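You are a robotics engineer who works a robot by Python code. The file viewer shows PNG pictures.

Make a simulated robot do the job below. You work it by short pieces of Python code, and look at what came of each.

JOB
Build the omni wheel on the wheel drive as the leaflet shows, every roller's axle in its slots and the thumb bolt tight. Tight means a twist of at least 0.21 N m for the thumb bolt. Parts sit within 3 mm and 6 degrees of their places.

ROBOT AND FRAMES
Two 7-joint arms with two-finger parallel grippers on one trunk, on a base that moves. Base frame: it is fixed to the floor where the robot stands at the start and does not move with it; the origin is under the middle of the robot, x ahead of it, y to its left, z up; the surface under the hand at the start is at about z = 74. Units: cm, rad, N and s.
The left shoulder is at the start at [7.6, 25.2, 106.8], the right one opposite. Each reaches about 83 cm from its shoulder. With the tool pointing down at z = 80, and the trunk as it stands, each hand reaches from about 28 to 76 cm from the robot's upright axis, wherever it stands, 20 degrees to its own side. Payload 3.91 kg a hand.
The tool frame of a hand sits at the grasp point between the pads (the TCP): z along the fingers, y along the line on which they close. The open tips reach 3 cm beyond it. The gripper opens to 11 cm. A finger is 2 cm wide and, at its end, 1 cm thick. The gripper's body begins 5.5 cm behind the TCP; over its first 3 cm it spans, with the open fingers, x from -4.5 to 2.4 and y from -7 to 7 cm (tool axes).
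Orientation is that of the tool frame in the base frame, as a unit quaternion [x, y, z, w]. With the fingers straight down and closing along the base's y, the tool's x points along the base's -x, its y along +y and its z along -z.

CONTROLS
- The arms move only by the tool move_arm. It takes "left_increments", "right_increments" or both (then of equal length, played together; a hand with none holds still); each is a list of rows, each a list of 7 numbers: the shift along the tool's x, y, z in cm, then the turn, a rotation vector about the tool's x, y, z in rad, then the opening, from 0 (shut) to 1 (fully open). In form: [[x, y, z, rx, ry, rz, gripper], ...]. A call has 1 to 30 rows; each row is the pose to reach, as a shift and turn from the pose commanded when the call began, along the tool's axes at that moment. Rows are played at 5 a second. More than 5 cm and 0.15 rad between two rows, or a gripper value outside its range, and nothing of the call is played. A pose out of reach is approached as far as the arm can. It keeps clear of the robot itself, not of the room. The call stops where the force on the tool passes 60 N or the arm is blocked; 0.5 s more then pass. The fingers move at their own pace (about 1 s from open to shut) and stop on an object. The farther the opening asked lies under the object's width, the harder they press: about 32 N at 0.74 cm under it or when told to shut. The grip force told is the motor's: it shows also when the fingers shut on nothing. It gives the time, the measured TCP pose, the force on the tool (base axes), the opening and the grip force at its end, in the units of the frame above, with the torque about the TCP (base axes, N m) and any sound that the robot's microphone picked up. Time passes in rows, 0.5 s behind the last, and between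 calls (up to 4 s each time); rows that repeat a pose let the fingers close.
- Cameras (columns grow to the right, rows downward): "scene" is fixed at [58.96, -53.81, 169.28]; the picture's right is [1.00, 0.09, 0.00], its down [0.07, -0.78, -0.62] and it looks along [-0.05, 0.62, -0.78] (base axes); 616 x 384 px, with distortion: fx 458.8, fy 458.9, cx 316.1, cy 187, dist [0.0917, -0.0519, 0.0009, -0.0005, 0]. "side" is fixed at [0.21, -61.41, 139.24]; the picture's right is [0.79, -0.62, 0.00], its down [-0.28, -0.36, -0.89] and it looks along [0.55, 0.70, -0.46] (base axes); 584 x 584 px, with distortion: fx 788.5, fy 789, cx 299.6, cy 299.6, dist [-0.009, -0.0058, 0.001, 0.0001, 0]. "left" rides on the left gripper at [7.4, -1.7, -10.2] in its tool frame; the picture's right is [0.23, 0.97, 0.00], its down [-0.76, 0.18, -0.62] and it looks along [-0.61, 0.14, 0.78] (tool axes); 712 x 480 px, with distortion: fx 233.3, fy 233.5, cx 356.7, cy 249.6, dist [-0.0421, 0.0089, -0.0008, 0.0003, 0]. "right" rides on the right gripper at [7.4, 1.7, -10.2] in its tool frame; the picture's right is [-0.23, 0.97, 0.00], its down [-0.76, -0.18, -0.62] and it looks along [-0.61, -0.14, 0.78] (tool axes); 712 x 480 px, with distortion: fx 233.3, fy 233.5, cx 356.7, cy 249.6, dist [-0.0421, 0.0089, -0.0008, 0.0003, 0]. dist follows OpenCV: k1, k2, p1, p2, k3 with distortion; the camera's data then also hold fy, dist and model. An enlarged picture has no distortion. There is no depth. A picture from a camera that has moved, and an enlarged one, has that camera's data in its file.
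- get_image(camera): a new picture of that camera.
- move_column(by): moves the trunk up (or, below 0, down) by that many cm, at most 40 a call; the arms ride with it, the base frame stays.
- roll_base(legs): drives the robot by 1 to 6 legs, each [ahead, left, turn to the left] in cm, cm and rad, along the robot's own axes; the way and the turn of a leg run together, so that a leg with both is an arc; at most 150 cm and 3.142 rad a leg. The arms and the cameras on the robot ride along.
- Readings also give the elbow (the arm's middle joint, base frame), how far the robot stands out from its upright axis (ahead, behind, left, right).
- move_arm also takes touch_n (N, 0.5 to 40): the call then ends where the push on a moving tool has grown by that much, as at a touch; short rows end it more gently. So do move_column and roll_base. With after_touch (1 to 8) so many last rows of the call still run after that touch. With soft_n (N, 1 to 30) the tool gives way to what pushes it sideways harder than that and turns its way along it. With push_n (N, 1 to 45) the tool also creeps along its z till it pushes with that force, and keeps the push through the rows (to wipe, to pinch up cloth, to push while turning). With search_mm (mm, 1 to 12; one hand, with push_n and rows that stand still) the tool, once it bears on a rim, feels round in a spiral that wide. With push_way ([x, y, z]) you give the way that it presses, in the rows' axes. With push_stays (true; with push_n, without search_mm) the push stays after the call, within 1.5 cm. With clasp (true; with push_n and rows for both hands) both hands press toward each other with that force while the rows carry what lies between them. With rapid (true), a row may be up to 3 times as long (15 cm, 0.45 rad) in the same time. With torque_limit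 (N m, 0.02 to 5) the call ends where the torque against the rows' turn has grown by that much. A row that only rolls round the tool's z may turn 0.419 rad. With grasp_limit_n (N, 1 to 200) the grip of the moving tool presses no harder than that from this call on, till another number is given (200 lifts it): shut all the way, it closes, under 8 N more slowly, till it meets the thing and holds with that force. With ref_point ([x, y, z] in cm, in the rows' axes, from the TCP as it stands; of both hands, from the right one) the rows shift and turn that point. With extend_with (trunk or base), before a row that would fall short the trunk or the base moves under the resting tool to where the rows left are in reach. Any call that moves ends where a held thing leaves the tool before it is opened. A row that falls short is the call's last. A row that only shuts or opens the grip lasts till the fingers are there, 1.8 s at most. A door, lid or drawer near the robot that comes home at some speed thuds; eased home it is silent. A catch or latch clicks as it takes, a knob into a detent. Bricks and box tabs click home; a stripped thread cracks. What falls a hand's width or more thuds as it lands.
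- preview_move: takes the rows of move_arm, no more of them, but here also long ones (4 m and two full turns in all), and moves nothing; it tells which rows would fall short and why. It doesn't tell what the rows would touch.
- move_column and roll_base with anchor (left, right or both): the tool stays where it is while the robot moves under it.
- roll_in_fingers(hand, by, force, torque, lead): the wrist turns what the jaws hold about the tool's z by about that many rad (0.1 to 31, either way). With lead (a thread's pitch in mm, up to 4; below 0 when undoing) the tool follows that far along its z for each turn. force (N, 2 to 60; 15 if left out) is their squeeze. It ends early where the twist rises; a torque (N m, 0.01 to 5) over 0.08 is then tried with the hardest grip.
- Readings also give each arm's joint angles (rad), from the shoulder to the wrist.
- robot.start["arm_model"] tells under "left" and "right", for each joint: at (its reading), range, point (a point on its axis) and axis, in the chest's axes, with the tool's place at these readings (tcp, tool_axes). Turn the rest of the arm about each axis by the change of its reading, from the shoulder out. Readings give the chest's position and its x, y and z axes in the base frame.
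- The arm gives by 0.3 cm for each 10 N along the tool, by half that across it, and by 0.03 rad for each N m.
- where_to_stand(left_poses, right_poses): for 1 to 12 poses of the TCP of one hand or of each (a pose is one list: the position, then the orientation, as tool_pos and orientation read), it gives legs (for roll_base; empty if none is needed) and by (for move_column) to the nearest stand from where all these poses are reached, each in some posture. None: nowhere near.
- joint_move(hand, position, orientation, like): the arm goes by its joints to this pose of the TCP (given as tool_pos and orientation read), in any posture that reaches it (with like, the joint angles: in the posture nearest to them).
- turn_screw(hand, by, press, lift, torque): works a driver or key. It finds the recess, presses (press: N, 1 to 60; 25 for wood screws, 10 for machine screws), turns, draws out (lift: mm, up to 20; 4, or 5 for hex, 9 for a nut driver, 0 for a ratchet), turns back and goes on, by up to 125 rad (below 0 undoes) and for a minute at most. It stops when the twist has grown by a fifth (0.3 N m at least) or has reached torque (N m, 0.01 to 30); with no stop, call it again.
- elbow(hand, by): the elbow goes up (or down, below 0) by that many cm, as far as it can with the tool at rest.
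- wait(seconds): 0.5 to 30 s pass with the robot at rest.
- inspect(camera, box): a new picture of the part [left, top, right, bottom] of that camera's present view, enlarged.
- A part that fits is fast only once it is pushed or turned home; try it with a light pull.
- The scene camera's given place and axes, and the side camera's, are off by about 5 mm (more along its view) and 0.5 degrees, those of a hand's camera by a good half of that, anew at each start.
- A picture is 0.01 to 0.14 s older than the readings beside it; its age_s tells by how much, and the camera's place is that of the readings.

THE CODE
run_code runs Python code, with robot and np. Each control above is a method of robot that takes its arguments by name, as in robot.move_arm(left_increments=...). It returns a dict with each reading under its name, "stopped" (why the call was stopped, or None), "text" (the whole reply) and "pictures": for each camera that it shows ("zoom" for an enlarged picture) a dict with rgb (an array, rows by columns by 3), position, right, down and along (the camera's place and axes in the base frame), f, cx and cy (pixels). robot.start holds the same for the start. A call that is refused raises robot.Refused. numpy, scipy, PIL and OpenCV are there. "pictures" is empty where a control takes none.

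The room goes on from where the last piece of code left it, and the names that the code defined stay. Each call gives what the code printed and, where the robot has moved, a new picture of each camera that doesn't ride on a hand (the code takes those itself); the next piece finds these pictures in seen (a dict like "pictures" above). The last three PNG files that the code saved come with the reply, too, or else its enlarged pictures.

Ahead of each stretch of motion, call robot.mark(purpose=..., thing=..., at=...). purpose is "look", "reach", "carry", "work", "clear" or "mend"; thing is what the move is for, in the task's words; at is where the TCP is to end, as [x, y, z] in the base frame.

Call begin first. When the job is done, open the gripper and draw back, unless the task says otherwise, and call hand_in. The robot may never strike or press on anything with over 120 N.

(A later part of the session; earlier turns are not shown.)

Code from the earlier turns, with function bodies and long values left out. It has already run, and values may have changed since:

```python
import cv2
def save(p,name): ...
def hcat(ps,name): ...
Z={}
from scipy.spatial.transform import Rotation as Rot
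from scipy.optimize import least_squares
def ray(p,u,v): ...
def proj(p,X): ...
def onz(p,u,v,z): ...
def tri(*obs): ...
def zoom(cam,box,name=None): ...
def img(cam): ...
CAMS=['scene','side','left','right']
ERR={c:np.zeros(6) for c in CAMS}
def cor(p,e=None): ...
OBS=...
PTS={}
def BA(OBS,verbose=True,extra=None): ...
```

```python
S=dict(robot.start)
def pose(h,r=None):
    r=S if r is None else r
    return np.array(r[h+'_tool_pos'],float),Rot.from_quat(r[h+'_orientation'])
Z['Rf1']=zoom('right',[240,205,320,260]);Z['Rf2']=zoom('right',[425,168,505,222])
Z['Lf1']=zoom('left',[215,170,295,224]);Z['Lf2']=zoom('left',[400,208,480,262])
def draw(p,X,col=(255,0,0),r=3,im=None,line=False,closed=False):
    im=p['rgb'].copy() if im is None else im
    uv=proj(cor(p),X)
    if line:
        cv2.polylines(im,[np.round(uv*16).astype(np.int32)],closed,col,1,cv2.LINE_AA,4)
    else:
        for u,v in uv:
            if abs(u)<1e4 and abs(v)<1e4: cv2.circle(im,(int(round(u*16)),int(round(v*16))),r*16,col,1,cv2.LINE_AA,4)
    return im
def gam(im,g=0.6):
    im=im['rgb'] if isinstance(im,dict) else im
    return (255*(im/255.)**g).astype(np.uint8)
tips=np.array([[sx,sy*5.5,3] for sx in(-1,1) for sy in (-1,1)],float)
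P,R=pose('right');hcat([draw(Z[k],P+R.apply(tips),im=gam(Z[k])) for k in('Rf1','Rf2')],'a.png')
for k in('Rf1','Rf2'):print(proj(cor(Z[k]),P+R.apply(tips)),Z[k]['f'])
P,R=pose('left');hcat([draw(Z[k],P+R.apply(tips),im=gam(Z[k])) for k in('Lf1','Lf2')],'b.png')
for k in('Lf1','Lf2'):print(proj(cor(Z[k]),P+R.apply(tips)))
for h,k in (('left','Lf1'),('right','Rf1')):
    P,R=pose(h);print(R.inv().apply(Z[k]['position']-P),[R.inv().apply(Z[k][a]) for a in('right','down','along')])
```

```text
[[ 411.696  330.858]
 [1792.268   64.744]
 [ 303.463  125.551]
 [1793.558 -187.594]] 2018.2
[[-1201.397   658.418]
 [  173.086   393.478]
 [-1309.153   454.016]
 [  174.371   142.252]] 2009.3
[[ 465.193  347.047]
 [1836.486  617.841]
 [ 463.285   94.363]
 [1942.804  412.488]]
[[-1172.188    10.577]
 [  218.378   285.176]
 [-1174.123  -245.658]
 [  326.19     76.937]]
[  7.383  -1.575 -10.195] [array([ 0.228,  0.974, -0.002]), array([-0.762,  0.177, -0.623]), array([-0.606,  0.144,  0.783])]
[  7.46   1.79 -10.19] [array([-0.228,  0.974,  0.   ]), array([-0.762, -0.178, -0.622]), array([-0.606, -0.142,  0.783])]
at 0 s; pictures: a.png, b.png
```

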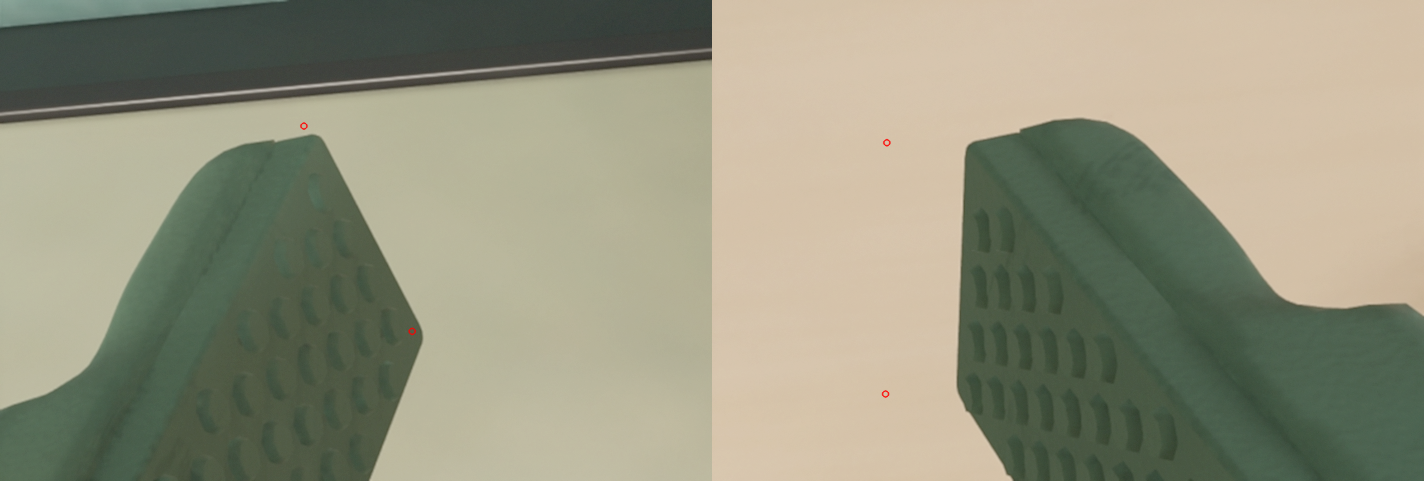

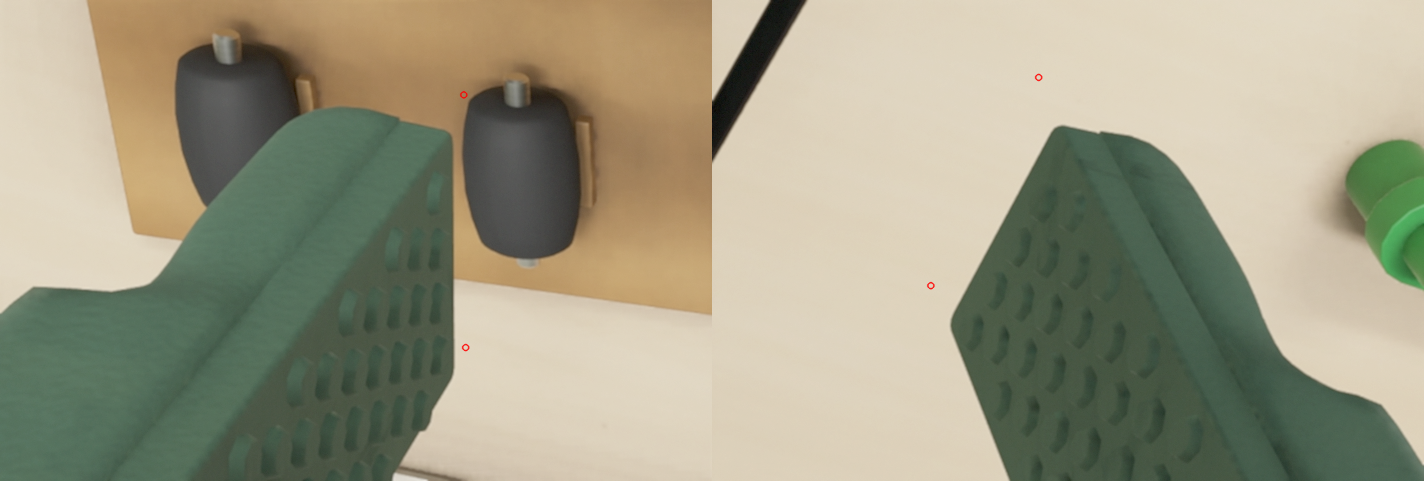

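```python
r=robot.get_image(camera='left');print({k:v for k,v in r.items() if k!='pictures'}, r['pictures']['left']['position'])
print({k:v for k,v in robot.start.items() if k not in('pictures','arm_model','text')})
MOUNT={}
for h,sg in(('left',-1),('right',1)):
    M=np.array([[-sg*0.228,0.9737,0],[-0.762,-sg*0.178,-0.622],[-0.606,-sg*0.142,0.783]]).T
    U,_,Vt=np.linalg.svd(M);MOUNT[h]=(np.array([7.42,sg*1.72,-10.2]),U@Vt)
def intool(p):
    q=dict(p);t,M=MOUNT[p['cam']];q['position']=t;q['right'],q['down'],q['along']=M.T;return q
def toolof(p):
    t,M=MOUNT[p['cam']];C=np.stack([p['right'],p['down'],p['along']],1);R=Rot.from_matrix(C@M.T)
    return np.array(p['position'])-R.apply(t),R
FT=[('Rf1',1,-1,11,320,132),('Rf1',-1,-1,11,425,337),('Rf2',1,1,11,966-712,142),('Rf2',-1,1,11,956-712,392),
    ('Lf1',1,-1,11,452,130),('Lf1',-1,-1,11,455,375),('Lf2',1,1,11,1056-712,123),('Lf2',-1,1,11,949-712,324)]
def extra(E,X):
    out=[]
    for k,sx,sy,w,u,v in FT:
        q=cor(intool(Z[k]),E[Z[k]['cam']])
        out+=list((proj(q,[sx*FP[0],sy*(w/2+FP[1]),FP[2]])[0]-[u,v])/3)
    return out
for FP in ([1,0,3],[1,0,2.8],[1,0,2.6],[1,0.1,2.8],[1,0.1,3],[1,.2,3],[0.97,0.1,2.8]):
    print(FP);s=BA(OBS,False,extra);print(np.array(extra(ERR,PTS))*3, PTS['dhole'],PTS['thole'])
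```

```text
{'stopped': None, 'text': 'taken', 'taken': ''} [ 35.    43.85 116.74]
{'stopped': None, 'time_s': 0.0, 'left_tool_pos': [42.4, 45.44, 106.56], 'left_orientation': [-0.001, 1.0, 0.0, 0.001], 'left_contact_force': [1.0, -1.0, 0.0], 'left_torque': [0.0, -0.01, 0.0], 'left_gripper_width': 11.0, 'left_grasp_force': 0.0, 'left_joint angles': [0.286, 1.955, 0.56, 1.805, 1.997, -1.728, 0.428], 'left_elbow': [13.76, 55.23, 119.48], 'right_tool_pos': [42.82, -37.97, 103.59], 'right_orientation': [0.0, 1.0, 0.0, 0.0], 'right_contact_force': [0.0, 0.2, 0.1], 'right_torque': [-0.01, -0.02, -0.01], 'right_gripper_width': 11.01, 'right_grasp_force': 0.0, 'right_joint angles': [0.173, 2.054, 0.611, 1.965, 2.049, -1.557, 0.627], 'right_elbow': [16.33, -54.02, 121.8], 'trunk travel left (down, up)': [-33.1, 18.4], 'robot x, y, heading': [-0.22, 0.1, 0.001], 'stands out': [47.9, 31.0, 63.0, 61.8], 'chest position': [5.94, 0.04, 107.87], 'chest axes': [[0.8488, 0.0, -0.5288], [0.0, 1.0, 0.0], [0.5288, 0.0, 0.8488]]}
[1, 0, 3]
{'scene': array([ 0.17 ,  0.628,  0.511, -0.002, -0.   ,  0.003]), 'side': array([ 0.03 ,  0.168,  0.679, -0.007,  0.002,  0.003]), 'left': array([ 0.181, -0.168,  0.143, -0.001,  0.001, -0.003]), 'right': array([-0.38 , -0.189,  0.457, -0.003,  0.   , -0.005])} 21.503850845087527
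[-1.248 -3.306  4.048  3.639 -1.788 -5.429 -0.351  5.484  0.827 -2.7    0.089  7.298  1.674 -5.882 -2.953  2.246] [50.658  9.646 79.539] [64.826  0.165 77.181]
[1, 0, 2.8]
{'scene': array([ 0.161,  0.555,  0.388, -0.002,  0.   ,  0.002]), 'side': array([ 0.039,  0.078,  0.602, -0.006,  0.002,  0.002]), 'left': array([ 0.181, -0.052, -0.013, -0.001,  0.001, -0.003]), 'right': array([-0.384, -0.072,  0.301, -0.003,  0.   , -0.005])} 19.540797073923542
[-1.372 -3.182  3.965  3.718 -1.678 -5.319 -0.311  5.545  0.725 -2.591  0.037  7.377  1.812 -5.788 -2.866  2.286] [50.668  9.65  79.741] [64.836  0.172 77.392]
[1, 0, 2.6]
{'scene': array([ 0.151,  0.483,  0.266, -0.001,  0.   ,  0.002]), 'side': array([ 0.048, -0.009,  0.527, -0.006,  0.002,  0.002]), 'left': array([ 0.182,  0.063, -0.169, -0.002,  0.001, -0.003]), 'right': array([-0.387,  0.044,  0.146, -0.004,  0.001, -0.004])} 18.785541739814683
[-1.516 -3.043  3.869  3.804 -1.551 -5.199 -0.264  5.611  0.619 -2.472 -0.016  7.46   1.959 -5.68  -2.777  2.328] [50.681  9.654 79.944] [64.847  0.179 77.604]
[1, 0.1, 2.8]
{'scene': array([ 0.108,  0.457,  0.312, -0.001, -0.001,  0.002]), 'side': array([ 0.008, -0.02 ,  0.51 , -0.006,  0.001,  0.002]), 'left': array([ 0.179, -0.006, -0.272, -0.001,  0.002, -0.003]), 'right': array([-0.393, -0.032,  0.046, -0.003,  0.001, -0.005])} 12.506560653670306
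[-1.06  -1.403  2.406  1.881 -1.389 -3.326  0.069  3.076  0.437 -1.025 -0.414  4.699  1.435 -3.831 -1.419  0.683] [50.529  9.649 79.992] [64.687  0.186 77.642]
[1, 0.1, 3]
{'scene': array([ 0.117,  0.527,  0.434, -0.002, -0.001,  0.002]), 'side': array([-0.002,  0.068,  0.587, -0.007,  0.001,  0.003]), 'left': array([ 0.179, -0.122, -0.116, -0.001,  0.002, -0.003]), 'right': array([-0.389, -0.149,  0.202, -0.003,  0.   , -0.005])} 13.452138242486214
[-0.924 -1.505  2.498  1.821 -1.518 -3.402  0.015  3.043  0.538 -1.119 -0.363  4.638  1.308 -3.908 -1.496  0.663] [50.518  9.644 79.79 ] [64.677  0.179 77.431]
[1, 0.2, 3]
{'scene': array([ 0.061,  0.438,  0.358, -0.001, -0.002,  0.003]), 'side': array([-0.036, -0.031,  0.49 , -0.006,  0.001,  0.003]), 'left': array([ 0.176, -0.076, -0.376, -0.   ,  0.002, -0.003]), 'right': array([-0.398, -0.107, -0.053, -0.003,  0.   , -0.005])} 9.892593183243946
[-0.562  0.276  1.037  0.133 -1.17  -1.395  0.467  0.763  0.213  0.591 -0.813  2.23   0.876 -2.069 -0.129 -0.936] [50.375  9.645 80.036] [64.523  0.193 77.673]
[0.97, 0.1, 2.8]
{'scene': array([ 0.13 ,  0.452,  0.318, -0.001, -0.001,  0.002]), 'side': array([ 0.021, -0.031,  0.518, -0.006,  0.001,  0.003]), 'left': array([ 0.174,  0.009, -0.257, -0.   ,  0.002, -0.003]), 'right': array([-0.386, -0.022,  0.061, -0.003,  0.   , -0.005])} 9.539027465332108
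[-0.172  1.549  0.141 -1.151 -1.011  0.163  0.724 -0.772  0.015  2.115 -0.979  0.683  0.428 -0.858  0.759 -2.234] [50.525  9.644 79.97 ] [64.683  0.184 77.609]
at 0 s; pictures: none, as the robot has not moved
```

```python
FP=[0.98,0.13,2.85];s=BA(OBS,True,extra)
def T(*o): return tri(*[(cor(Z[k]),u,v) for k,u,v in o])
def rect(p,c,z,half=5.5,n=660,yaw=0):
    g=(np.arange(n)-(n-1)/2)*2*half/n
    X,Y=np.meshgrid(g,-g);ca,sa=np.cos(yaw),np.sin(yaw)
    P=np.stack([c[0]+ca*X-sa*Y,c[1]+sa*X+ca*Y,np.full_like(X,z)],-1).reshape(-1,3)
    uv=proj(cor(p),P).reshape(n,n,2).astype(np.float32)
    im=cv2.remap(p['rgb'],uv[...,0],uv[...,1],cv2.INTER_CUBIC)
    im=gam(im,.7)
    for i in range(-int(half),int(half)+1):
        for j in range(-int(half),int(half)+1):
            u=int(round((n-1)/2+i*n/2/half));v=int(round((n-1)/2+j*n/2/half))
            cv2.drawMarker(im,(u,v),(255,255,0) if (i or j) else (255,0,0),cv2.MARKER_CROSS,5 if (i or j) else 11,1)
    return im
print('teal block inner corner SW',T(('st',858-616,211),('dt',872-584,331)))
print('teal block inner corner NW',T(('st',849-616,127),('dt',755-584,268)), 'bottom',T(('st',850-616,152),('dt',753-584,329)))
print('teal peg SW top',T(('st',887-616,162),('dt',868-584,239)),'bottom',T(('st',886-616,170),('dt',867-584,260)))
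print('teal outer SW block S corner bottom',T(('st',844-616,306),('dt',940-584,465)),'top',T(('st',843-616,280),('dt',943-584,399)))
print('drive peg SW top',T(('sd',281,118),('dd',276,197)),'bot',T(('sd',281,127),('dd',276,212)))
print('orange block inner NW',T(('so',267,118),('Ro',442,179)),'bot',T(('so',270,142),('Ro',402,175)))
print('orange block inner SE',T(('so',345,221),('Ro',395,319)))
hcat([rect(Z['st'],PTS['thole'],76.2),rect(Z['so'],PTS['ohole'],77.2)],'a.png')
hcat([rect(Z['sd'],PTS['dhole'],PTS['dhole'][2],2,440),rect(Z['st'],PTS['thole'],PTS['thole'][2],2,440),rect(Z['so'],PTS['ohole'],PTS['ohole'][2],2,440)],'b.png')
hcat([rect(Z['sw'],PTS['whole'],75.4),rect(Z['Lt'],PTS['whole'],75.4)],'c.png')
```

```text
dhole [50.481  9.644 80.001] [('sd', [0.2, 0.8]), ('dd', [-0.4, -0.5]), ('Ld', [0.0, -0.1])]
dsNW [46.131 15.21  75.218] [('sd', [-0.4, -0.2]), ('dd', [0.5, -0.1]), ('Ld', [0.2, -0.1])]
dsSE [54.802  4.017 75.241] [('sd', [-0.0, 0.2]), ('dd', [0.1, -0.3]), ('Ld', [0.1, -0.3]), ('Rd', [0.0, 0.0])]
dsSW [44.907  5.276 75.266] [('sd', [0.4, 0.1]), ('Ld', [-0.1, 0.2]), ('Rd', [-0.0, -0.4])]
dsNE [56.06  13.966 75.199] [('sd', [0.1, -0.3]), ('Ld', [-0.1, -0.0]), ('Rd', [-0.1, -0.1])]
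thole [64.636  0.187 77.64 ] [('st', [0.5, -0.4]), ('dt', [-0.3, 0.1]), ('Lt', [-0.0, -0.9]), ('Rt', [-0.1, 0.6])]
ohole [ 44.693 -11.174  78.676] [('so', [-0.3, -0.6]), ('Ro', [-0.3, 0.1])]
whole [78.571 -9.873 76.665] [('sw', [-0.5, 0.3]), ('Lt', [0.1, 0.6])]
btop [59.094 -9.412 84.025] [('sb', [0.2, 0.7]), ('dt', [0.1, 0.2]), ('Rt', [0.5, -0.1])]
bSW [46.294 23.282 74.84 ] [('sr', [0.6, 0.0]), ('dr', [-0.4, 0.1]), ('Lr', [-0.1, -0.1])]
bSE [60.15  24.308 74.902] [('sr', [-0.4, -0.6]), ('dr', [0.2, 0.6]), ('Lr', [-0.1, 0.4])]
bNW [44.44  47.146 74.857] [('sr', [-0.5, 0.2]), ('Lr', [0.0, 0.3])]
bNE [58.396 48.267 74.767] [('sr', [0.1, -0.1]), ('Lr', [-0.0, -0.1])]
{'scene': array([ 0.108,  0.444,  0.324, -0.001, -0.001,  0.002]), 'side': array([ 0.005, -0.035,  0.506, -0.006,  0.001,  0.003]), 'left': array([ 0.175, -0.011, -0.301, -0.   ,  0.002, -0.003]), 'right': array([-0.39 , -0.042,  0.018, -0.003,  0.   , -0.005])} 9.333092256062848
teal block inner corner SW (array([63.157, -1.783, 76.212]), [0.018, 0.018])
teal block inner corner NW (array([62.711,  1.612, 76.246]), [0.006, 0.006]) bottom (array([62.853,  1.699, 74.379]), [0.011, 0.011])
teal peg SW top (array([64.044, -0.615, 77.728]), [0.032, 0.032]) bottom (array([64.053, -0.608, 77.143]), [0.04, 0.04])
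teal outer SW block S corner bottom (array([62.879, -4.432, 74.142]), [0.007, 0.007]) top (array([62.735, -4.479, 76.096]), [0.015, 0.015])
drive peg SW top (array([49.775,  9.036, 80.018]), [0.001, 0.001]) bot (array([49.758,  9.006, 79.519]), [0.021, 0.021])
orange block inner NW (array([43.12 , -9.422, 77.138]), [0.056, 0.056]) bot (array([43.091, -9.565, 75.744]), [0.112, 0.112])
orange block inner SE (array([ 45.993, -13.021,  80.05 ]), [1.276, 1.276])
at 0 s; pictures: a.png, b.png, c.png
```

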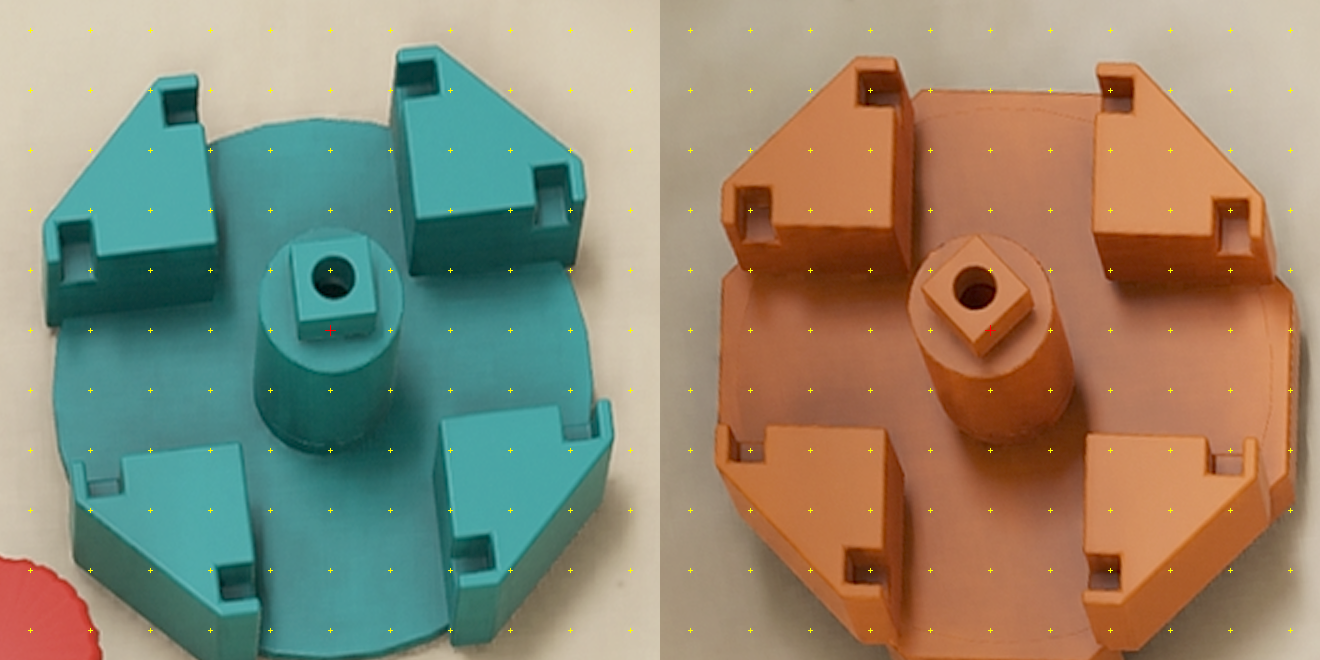

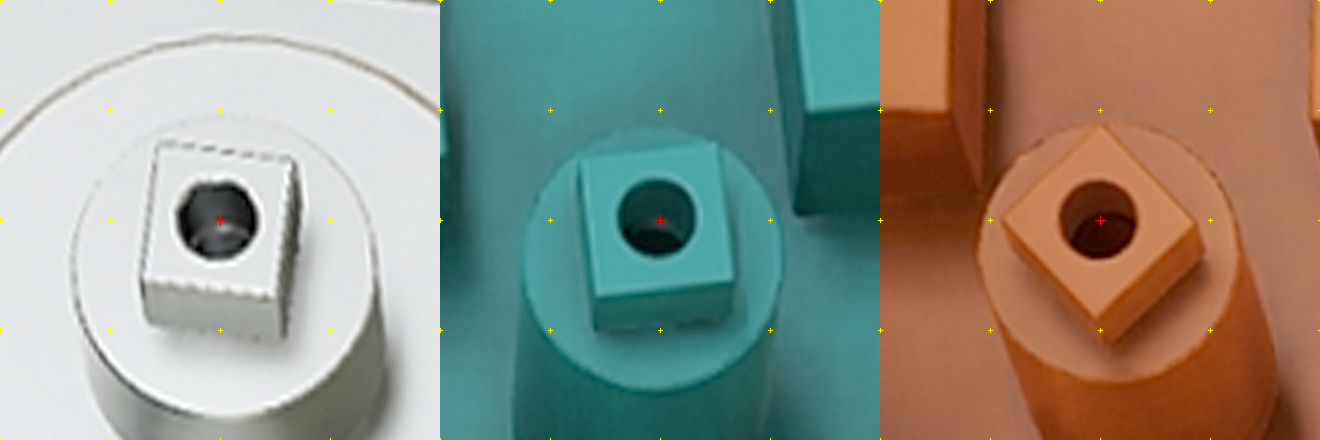

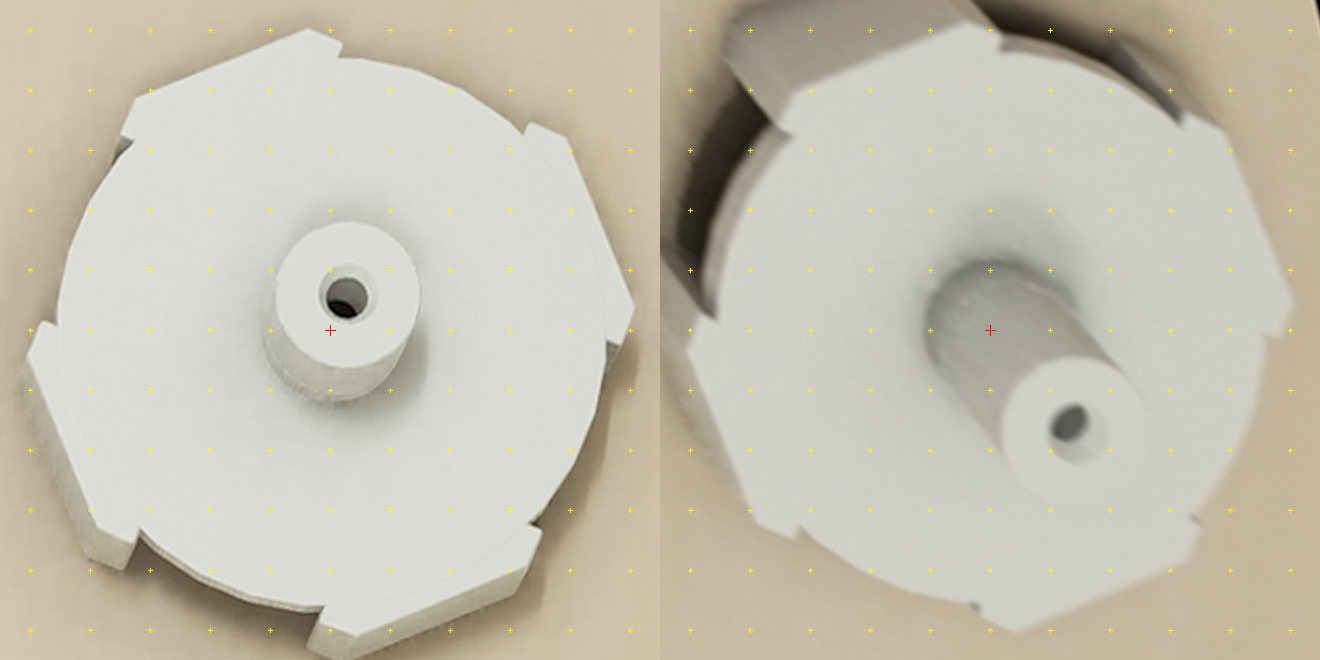

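```python
from scipy.spatial.transform import Slerp
DOWN=Rot.from_quat([0,1,0,0])
def ori(yawdeg): return Rot.from_euler('z',yawdeg,degrees=True)*DOWN
CMD={h:pose(h) for h in('left','right')}
CMD={h:(CMD[h][0],ori(0)) for h in CMD}
GR={'left':1.0,'right':1.0}
def torow(h,P,R,g):
    P0,R0=CMD[h]
    return [float(a) for a in list(R0.inv().apply(np.array(P)-P0))+list((R0.inv()*R).as_rotvec())+[g]]
def prev(h,poses):
    r=robot.preview_move(**{h+'_increments':[torow(h,p[:3],ori(p[3]),0.5) for p in poses]});print(r['text'])
prev('right',[[64.6,.2,90,6.7],[64.6,.2,78,6.7],[50.5,9.6,90,-7],[50.5,9.6,83,-7],[44.7,-11.2,90,-1.5],[44.7,-11.2,79,-1.5],[50.5,9.6,90,38],[78.6,-9.9,88,20],[78.6,-9.9,78.5,20]])
prev('left',[[49,27,79,4],[50,5.7,85,-7],[54.4,9,85,-97],[46.5,10,85,-97],[46.5,10,88,-52],[46.5,10,88,38],[54.4,9,85,83],[46.5,10,85,83]])
print(robot.where_to_stand(right_poses=[[78.6,-9.9,z]+list(ori(20).as_quat()) for z in(78.5,84,92)]+[[50.5,9.6,90]+list(ori(0).as_quat())],left_poses=[[50.5,9.6,90]+list(ori(0).as_quat())]))
# finger profile
q=cor(intool(Z['Rf2']))
for u,v in[(966,142),(1020,130),(1080,118),(1135,137),(1230,235),(1283,300),(1340,308),(1405,303)]:
    o,d=ray(q,u-712,v);print([o+d*(x-o[0])/d[0] for x in(0.98,0.6)])
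# rollers
print(T(('sr',818-616,297),('dr',239,393),('Lr',841-712,117)),T(('sr',899-616,297),('Lr',857-712,223)))
hcat([rect(Z['sr'],[49.3,26.8],76.1,3,600,np.radians(4.3)),rect(Z['Lr'],[49.3,26.8],76.1,3,600,np.radians(4.3))],'a.png')
hcat([zoom('scene',[240,0,320,50])],'b.png')
```

```text
right hand would fall short: row 1, 2, 3, 4, 5, 7, 8, 9 (row 1: joint 2 at its end (1 is at the shoulder); short by 19.7 cm and 0.07 rad; no clear posture reaches the last pose from here; it does with the base 10.0 cm ahead and 0.0 to the left and the trunk moved by -30.0; with extend_with the robot looks for a place from which the rows are in reach)
left hand would fall short: row 2, 3, 4, 5, 6, 7, 8 (row 2: joint 2 at its end (1 is at the shoulder); short by 7.6 cm and 0.07 rad; another posture of the arm reaches the last pose; with extend_with the robot looks for a place from which the rows are in reach)
{'stopped': None, 'text': 'legs: [[22.5, 0.0, 0.0]]\nby: 0.0', 'legs': [[22.5, 0.0, 0.0]], 'by': 0.0, 'pictures': {}}
[array([0.98 , 5.634, 2.841]), array([0.6  , 5.883, 3.595])]
[array([0.98 , 5.988, 2.853]), array([0.6  , 6.258, 3.608])]
[array([0.98 , 6.372, 2.847]), array([0.6  , 6.664, 3.601])]
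[array([0.98 , 6.566, 2.424]), array([0.6  , 6.869, 3.155])]
[array([0.98 , 6.561, 0.968]), array([0.6  , 6.863, 1.614])]
[array([0.98 , 6.513, 0.154]), array([0.6  , 6.813, 0.752])]
[array([ 0.98 ,  6.73 , -0.037]), array([0.6  , 7.043, 0.55 ])]
[array([ 0.98 ,  7.034, -0.11 ]), array([0.6  , 7.364, 0.473])]
(array([47.421, 26.64 , 76.159]), [0.03, 0.01, 0.023]) (array([51.562, 26.949, 76.171]), [0.042, 0.042])
at 0 s; pictures: scene, side, a.png, b.png
```

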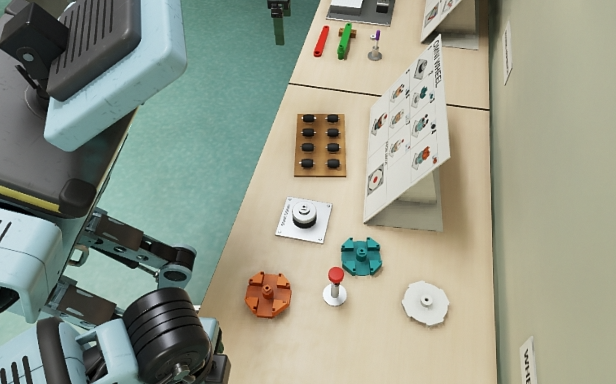

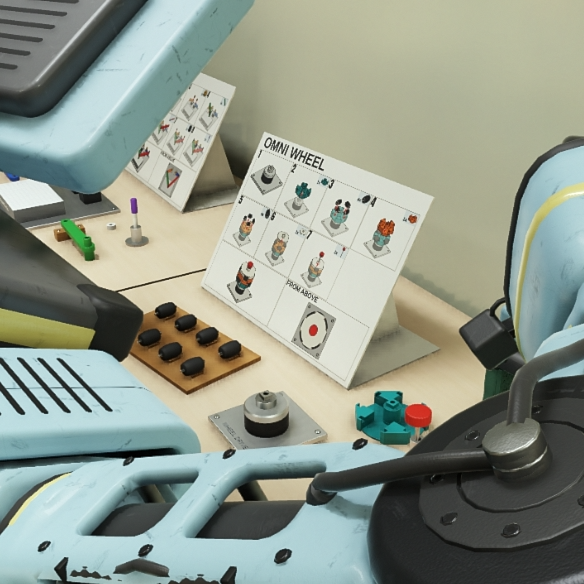

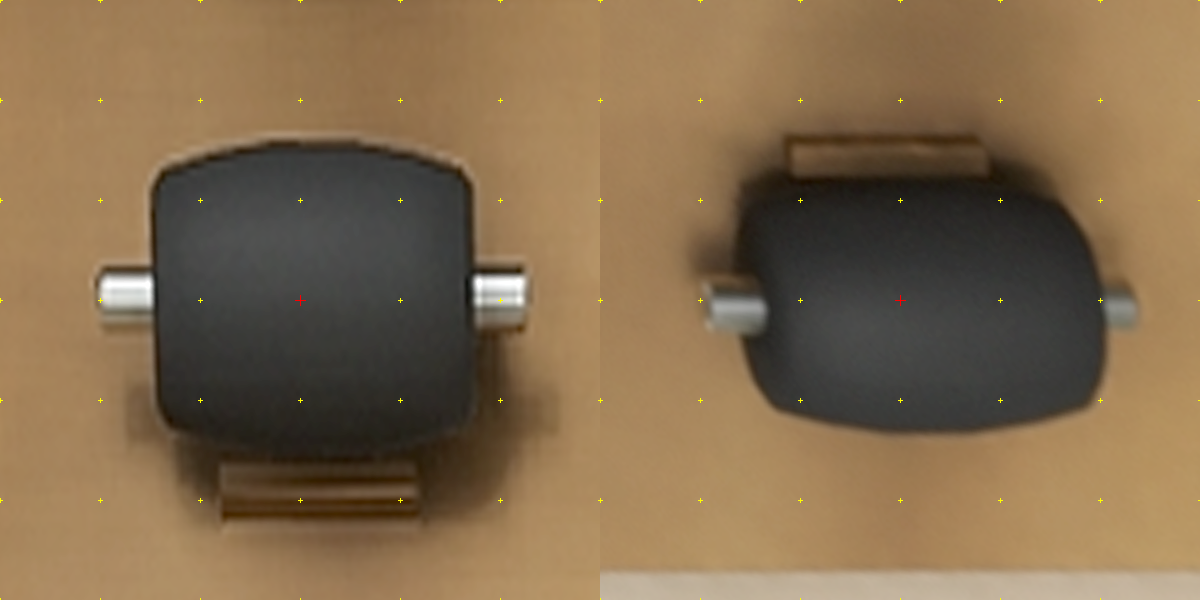

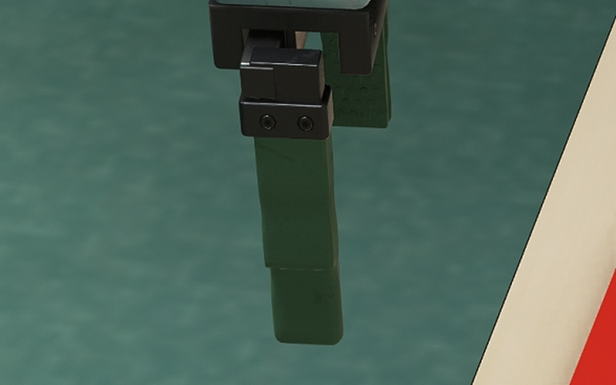

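```python
AM=robot.start['arm_model']
def fk(h,q,chest=None,pts=False):
    m=AM[h];Rm=np.eye(3);t=np.zeros(3);J=[]
    for i in range(7):
        a=np.array(m['axis'][i]);a=a/np.linalg.norm(a);p=np.array(m['point'][i])
        J.append((Rm@p+t,Rm@a))
        Ri=cv2.Rodrigues(a*(q[i]-m['at'][i]))[0]
        t=t+Rm@(p-Ri@p);Rm=Rm@Ri
    P=Rm@np.array(m['tcp'])+t;Rt=Rm@np.array(m['tool_axes']).T
    cp,ca=chest if chest is not None else (np.array(S['chest position']),np.array(S['chest axes']).T)
    J=[(cp+ca@p,ca@a) for p,a in J]
    return cp+ca@P,ca@Rt,J
for h in('left','right'):
    P,Rt,J=fk(h,S[h+'_joint angles']);print(P,Rt);print(np.array([j[0] for j in J]))
def ik(h,P,R,q0,chest=None,w=0.02):
    lo,hi=np.array(AM[h]['range']).T;Rm=R.as_matrix()
    def f(q):
        p,r,_=fk(h,q,chest)
        return np.concatenate([p-P,20*cv2.Rodrigues(r@Rm.T)[0].ravel(),w*((q-(lo+hi)/2)/((hi-lo)/2))**3*10])
    s=least_squares(f,np.clip(q0,lo+1e-3,hi-1e-3),bounds=(lo,hi),max_nfev=60)
    return s.x,np.linalg.norm(s.fun[:6])
sc=dict(robot.start['pictures']['scene']);sc['cam']='scene'
print('table edge',[onz(cor(sc),u,v,74.05) for u,v in[(290,85),(200,305),(320,0),(490,110),(497,380)]])
sd=dict(robot.start['pictures']['side']);sd['cam']='side'
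print('leaflet',tri((cor(sc),450,157),(cor(sd),434,196)),tri((cor(sc),441,34),(cor(sd),263,132)),tri((cor(sc),364,222),(cor(sd),348,387)),onz(cor(sd),201,288,74.4))
cp=np.array(S['chest position']);ca=np.array(S['chest axes']).T
for dx in(0,10,15,22):
  print('dx',dx)
  for h,pp in[('right',[64.6,.2,78,6.7]),('right',[64.6,.2,78,96.7]),('right',[50.5,9.6,86,-7]),('right',[50.5,9.6,86,83]),('right',[44.7,-11.2,79,-1.5]),('right',[78.6,-9.9,78.5,20]),('right',[50.5,9.6,100,40]),('left',[50,5.7,85,-7]),('left',[54.4,9,85,-97]),('left',[54.4,9,85,83]),('left',[64.6,.2,78,6.7]),('left',[49,45,79,4])]:
    q,e=ik(h,np.array(pp[:3]),ori(pp[3]),np.array(S[h+'_joint angles']),(cp+[dx,0,0],ca));print(h,pp,q,round(e,2),fk(h,q,(cp+[dx,0,0],ca))[2][3][0])
```

```text
[ 42.405  45.503 106.62 ] [[-1.    -0.001  0.001]
 [-0.001  1.     0.   ]
 [-0.001  0.    -1.   ]]
[[  7.638  18.24  106.812]
 [  7.638  25.24  106.812]
 [  8.644  34.496 110.416]
 [ 13.827  55.494 119.574]
 [ 23.614  54.044 122.346]
 [ 42.395  45.496 125.617]
 [ 42.402  45.505 120.123]]
[ 42.746 -37.981 103.593] [[-1.     0.001  0.   ]
 [ 0.001  1.    -0.001]
 [-0.    -0.001 -1.   ]]
[[  7.638 -18.16  106.812]
 [  7.638 -25.16  106.812]
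 [  9.37  -33.997 111.112]
 [ 16.287 -53.83  121.638]
 [ 25.824 -50.217 122.891]
 [ 42.751 -37.973 122.593]
 [ 42.752 -37.968 117.09 ]]
table edge [array([40.602, 60.843, 74.05 ]), array([ 30.161, -14.071,  74.05 ]), array([ 46.076, 110.89 ,  74.05 ]), array([101.557,  54.013,  74.05 ]), array([ 91.458, -23.974,  74.05 ])]
leaflet (array([ 79.946,   9.268, 100.811]), [0.06, 0.06]) (array([ 81.456,  51.972, 100.265]), [0.179, 0.179]) (array([65.159,  9.821, 74.858]), [0.102, 0.102]) [65.92  51.032 74.4  ]
dx 0
right [64.6, 0.2, 78, 6.7] [-1.152  2.566  1.476  1.634  1.393 -0.975  0.976] 14.21 [ 36.859 -40.775 102.458]
right [64.6, 0.2, 78, 96.7] [-1.152  2.566  1.476  1.634  1.393 -0.975 -0.595] 14.21 [ 36.859 -40.775 102.458]
right [50.5, 9.6, 86, -7] [-1.115  2.566  1.571  1.982  1.417 -1.057  1.543] 15.75 [ 37.034 -40.764 103.809]
right [50.5, 9.6, 86, 83] [-1.115  2.566  1.571  1.982  1.417 -1.057 -0.028] 15.75 [ 37.034 -40.764 103.809]
right [44.7, -11.2, 79, -1.5] [-1.152  2.566  1.459  1.966  1.39  -1.443  1.434] 0.04 [ 36.849 -40.78  102.408]
right [78.6, -9.9, 78.5, 20] [-1.152  2.566  1.512  1.302  1.437 -0.93   0.409] 16.05 [ 36.878 -40.768 102.563]
right [50.5, 9.6, 100, 40] [-0.778  2.566  1.571  1.963  1.75  -1.098  0.706] 15.95 [ 36.369 -40.764 113.719]
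left [50, 5.7, 85, -7] [-1.087  2.566  1.57   1.891  1.483 -1.389  1.196] 4.78 [ 37.102  40.849 104.64 ]
left [54.4, 9, 85, -97] [-1.078  2.566  1.57   1.746  1.498 -1.412 -0.521] 3.92 [ 37.12   40.849 104.899]
left [54.4, 9, 85, 83] [-1.078  2.566  1.57   1.746  1.498 -1.412  2.621] 3.91 [ 37.12   40.849 104.898]
left [64.6, 0.2, 78, 6.7] [-1.152  2.566  1.477  1.63   1.394 -0.981  1.206] 14.01 [ 36.854  40.86  102.459]
left [49, 45, 79, 4] [-0.488  2.058  0.577  1.705  1.767 -1.035  0.516] 0.0 [ 23.632  53.879 113.173]
dx 10
right [64.6, 0.2, 78, 6.7] [-1.152  2.566  1.459  1.817  1.375 -1.084  1.154] 10.5 [ 46.848 -40.78  102.407]
right [64.6, 0.2, 78, 96.7] [-1.152  2.566  1.459  1.817  1.375 -1.084 -0.417] 10.5 [ 46.848 -40.78  102.407]
right [50.5, 9.6, 86, -7] [-1.132  2.566  1.571  2.174  1.404 -1.109  1.731] 14.48 [ 46.98  -40.764 103.314]
right [50.5, 9.6, 86, 83] [-1.132  2.566  1.571  2.174  1.404 -1.109  0.16 ] 14.48 [ 46.98  -40.764 103.314]
right [44.7, -11.2, 79, -1.5] [-1.005  2.566  1.24   2.3    1.355 -1.325  1.776] 0.01 [ 47.105 -40.901 106.099]
right [78.6, -9.9, 78.5, 20] [-1.152  2.566  1.511  1.435  1.438 -1.097  0.532] 10.16 [ 46.877 -40.768 102.561]
right [50.5, 9.6, 100, 40] [-0.709  2.566  1.571  2.147  1.828 -1.099  0.884] 14.57 [ 45.825 -40.764 115.682]
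left [50, 5.7, 85, -7] [-1.103  2.566  1.57   2.16   1.47  -1.462  1.463] 3.2 [ 47.063  40.849 104.166]
left [54.4, 9, 85, -97] [-1.088  2.566  1.568  2.018  1.491 -1.514 -0.25 ] 1.32 [ 47.098  40.849 104.591]
left [54.4, 9, 85, 83] [-1.089  2.566  1.568  2.018  1.491 -1.514  2.892] 1.31 [ 47.098  40.849 104.589]
left [64.6, 0.2, 78, 6.7] [-1.152  2.566  1.459  1.814  1.376 -1.091  1.385] 10.28 [ 46.844  40.864 102.407]
left [49, 45, 79, 4] [-0.026  1.788  0.173  2.062  1.536 -1.116  0.651] 0.0 [ 24.336  57.624 111.598]
dx 15
right [64.6, 0.2, 78, 6.7] [-1.152  2.566  1.445  1.921  1.359 -1.127  1.258] 9.19 [ 51.84  -40.784 102.365]
right [64.6, 0.2, 78, 96.7] [-1.152  2.566  1.445  1.922  1.359 -1.127 -0.312] 9.19 [ 51.84  -40.784 102.365]
right [50.5, 9.6, 86, -7] [-1.149  2.566  1.571  2.272  1.388 -1.123  1.828] 14.4 [ 51.916 -40.764 102.814]
right [50.5, 9.6, 86, 83] [-1.149  2.566  1.571  2.273  1.388 -1.123  0.257] 14.4 [ 51.915 -40.764 102.812]
right [44.7, -11.2, 79, -1.5] [-1.122  2.566  1.313  2.446  1.267 -1.44   1.928] 0.02 [ 51.878 -40.848 102.871]
right [78.6, -9.9, 78.5, 20] [-1.152  2.566  1.507  1.519  1.435 -1.178  0.613] 7.58 [ 51.875 -40.769 102.548]
right [50.5, 9.6, 100, 40] [-0.664  2.566  1.571  2.242  1.873 -1.075  0.974] 14.39 [ 50.397 -40.764 116.943]
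left [50, 5.7, 85, -7] [-1.118  2.566  1.57   2.302  1.456 -1.478  1.603] 3.15 [ 52.02   40.849 103.721]
left [54.4, 9, 85, -97] [-1.098  2.566  1.566  2.171  1.481 -1.542 -0.098] 0.78 [ 52.076  40.849 104.317]
left [54.4, 9, 85, 83] [-1.152  2.566  1.624  2.156  1.472 -1.588  3.002] 0.97 [ 51.919  40.853 102.895]
left [64.6, 0.2, 78, 6.7] [-1.152  2.566  1.445  1.919  1.361 -1.134  1.49 ] 8.96 [ 51.835  40.869 102.366]
left [49, 45, 79, 4] [-0.265  1.405  0.592  2.213  1.337 -1.451  0.617] 0.0 [ 21.512  58.337 102.367]
dx 22
right [64.6, 0.2, 78, 6.7] [-1.152  2.566  1.417  2.079  1.329 -1.168  1.418] 8.03 [ 58.822 -40.794 102.285]
right [64.6, 0.2, 78, 96.7] [-1.152  2.566  1.417  2.079  1.329 -1.168 -0.153] 8.04 [ 58.822 -40.794 102.285]
right [50.5, 9.6, 86, -7] [-1.152  2.566  1.546  2.408  1.369 -1.111  1.966] 14.92 [ 58.894 -40.764 102.664]
right [50.5, 9.6, 86, 83] [-1.152  2.566  1.546  2.408  1.369 -1.111  0.395] 14.92 [ 58.894 -40.764 102.664]
right [44.7, -11.2, 79, -1.5] [-1.152  2.566  1.277  2.513  1.304 -1.393  1.988] 3.43 [ 58.715 -40.873 101.886]
right [78.6, -9.9, 78.5, 20] [-1.152  2.566  1.493  1.662  1.425 -1.279  0.754] 4.49 [ 58.868 -40.772 102.507]
right [50.5, 9.6, 100, 40] [-0.579  2.566  1.571  2.373  1.948 -1.011  1.094] 14.7 [ 56.442 -40.764 119.25 ]
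left [50, 5.7, 85, -7] [-1.152  2.566  1.568  2.494  1.426 -1.482  1.793] 3.92 [ 58.898  40.849 102.729]
left [54.4, 9, 85, -97] [-1.122  2.566  1.566  2.388  1.459 -1.561  0.118] 0.96 [ 59.008  40.849 103.608]
left [54.4, 9, 85, 83] [-0.75   2.566  1.208  2.31   1.695 -1.189  3.002] 3.77 [ 58.338  41.012 113.449]
left [64.6, 0.2, 78, 6.7] [-1.152  2.566  1.418  2.078  1.33  -1.175  1.65 ] 7.8 [ 58.818  40.878 102.285]
left [49, 45, 79, 4] [-0.509  1.146  0.856  2.394  1.254 -1.554  0.545] 0.0 [20.395 56.496 99.456]
at 0 s; pictures: none, as the robot has not moved
```

```python
hcat([zoom('scene',[0,180,320,384]),zoom('side',[380,120,584,420])],'a.png')
hcat([zoom('left',[130,0,480,200]),zoom('right',[250,0,712,200])],'b.png')
targets=[[64.6,.2,78,6.7],[44.7,-11.2,79,-1.5],[44.7,-11.2,90,-1.5],[78.6,-9.9,78.5,20],[78.6,-9.9,86,20],[59.1,-9.4,86,0],[59.1,-9.4,100,0],[50.5,9.6,102,0],[50,5.7,85,-7],[54.4,9,85,-97],[49,27,78,4],[55.3,45.5,78,4],[48,45,78,4]]
def chestat(dx,dy,th):
    Rz=Rot.from_euler('z',th,degrees=True).as_matrix();return (Rz@cp+[dx,dy,0],Rz@ca)
lo,hi=np.array(AM['left']['range']).T
for st in[(0,0,-35),(3,0,-40),(5,0,-35),(5,-5,-30),(3,-10,-30),(3,-15,-25),(5,-20,-20),(0,-10,-35),(0,0,-45),(0,-5,-45)]:
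    out=[]
    for pp in targets:
        q,e=ik('left',np.array(pp[:3]),ori(pp[3]),np.array(S['left_joint angles']),chestat(*st));out.append((round(float(e),1),round(float(np.min(np.minimum(q-lo,hi-q))),2)))
    print(st,out)
```

```text
(0, 0, -35) [(0.0, 0.33), (0.0, 0.08), (0.0, 0.12), (2.1, 0.0), (1.6, 0.0), (0.0, 0.19), (0.0, 0.18), (0.0, 0.28), (0.0, 0.2), (0.0, 0.32), (0.0, 0.22), (0.0, 0.45), (0.0, 0.43)]
(3, 0, -40) [(0.0, 0.47), (0.0, 0.15), (0.0, 0.2), (0.0, 0.1), (0.0, 0.13), (0.0, 0.31), (0.0, 0.31), (0.0, 0.14), (0.0, 0.03), (0.0, 0.15), (0.0, 0.11), (0.0, 0.43), (0.0, 0.43)]
(5, 0, -35) [(0.0, 0.36), (0.0, 0.03), (0.0, 0.07), (0.0, 0.0), (0.0, 0.02), (0.0, 0.2), (0.0, 0.2), (0.0, 0.13), (0.0, 0.04), (0.0, 0.14), (0.0, 0.06), (0.0, 0.43), (0.0, 0.42)]
(5, -5, -30) [(0.0, 0.36), (0.0, 0.06), (0.0, 0.1), (0.0, 0.0), (0.0, 0.0), (0.0, 0.21), (0.0, 0.21), (0.0, 0.15), (0.0, 0.05), (0.0, 0.17), (0.0, 0.16), (0.0, 0.44), (0.0, 0.43)]
(3, -10, -30) [(0.0, 0.45), (0.0, 0.18), (0.0, 0.14), (0.0, 0.04), (0.0, 0.07), (0.0, 0.32), (0.0, 0.32), (0.0, 0.21), (0.0, 0.08), (0.0, 0.23), (0.0, 0.31), (0.0, 0.45), (0.0, 0.43)]
(3, -15, -25) [(0.0, 0.43), (0.0, 0.16), (0.0, 0.12), (0.0, 0.0), (0.0, 0.03), (0.0, 0.32), (0.0, 0.32), (0.0, 0.28), (0.0, 0.14), (0.0, 0.3), (0.0, 0.43), (0.0, 0.49), (0.0, 0.45)]
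(5, -20, -20) [(0.0, 0.43), (0.0, 0.09), (0.0, 0.05), (0.0, 0.0), (0.0, 0.04), (0.0, 0.34), (0.0, 0.33), (0.0, 0.3), (0.0, 0.14), (0.0, 0.32), (0.0, 0.46), (0.0, 0.53), (0.0, 0.46)]
(0, -10, -35) [(0.0, 0.55), (0.0, 0.19), (0.0, 0.14), (0.0, 0.12), (0.0, 0.15), (0.0, 0.43), (0.0, 0.41), (0.0, 0.27), (0.0, 0.13), (0.0, 0.29), (0.0, 0.39), (0.0, 0.45), (0.0, 0.43)]
(0, 0, -45) [(0.0, 0.59), (0.0, 0.26), (0.0, 0.22), (0.0, 0.18), (0.0, 0.22), (0.0, 0.43), (0.0, 0.41), (0.0, 0.18), (0.0, 0.07), (0.0, 0.2), (0.0, 0.19), (0.0, 0.43), (0.0, 0.43)]
(0, -5, -45) [(0.0, 0.65), (0.0, 0.14), (0.0, 0.1), (0.0, 0.3), (0.0, 0.34), (0.0, 0.51), (0.0, 0.5), (0.0, 0.18), (0.0, 0.05), (0.0, 0.2), (0.0, 0.29), (0.0, 0.43), (0.0, 0.46)]
at 0 s; pictures: a.png, b.png
```

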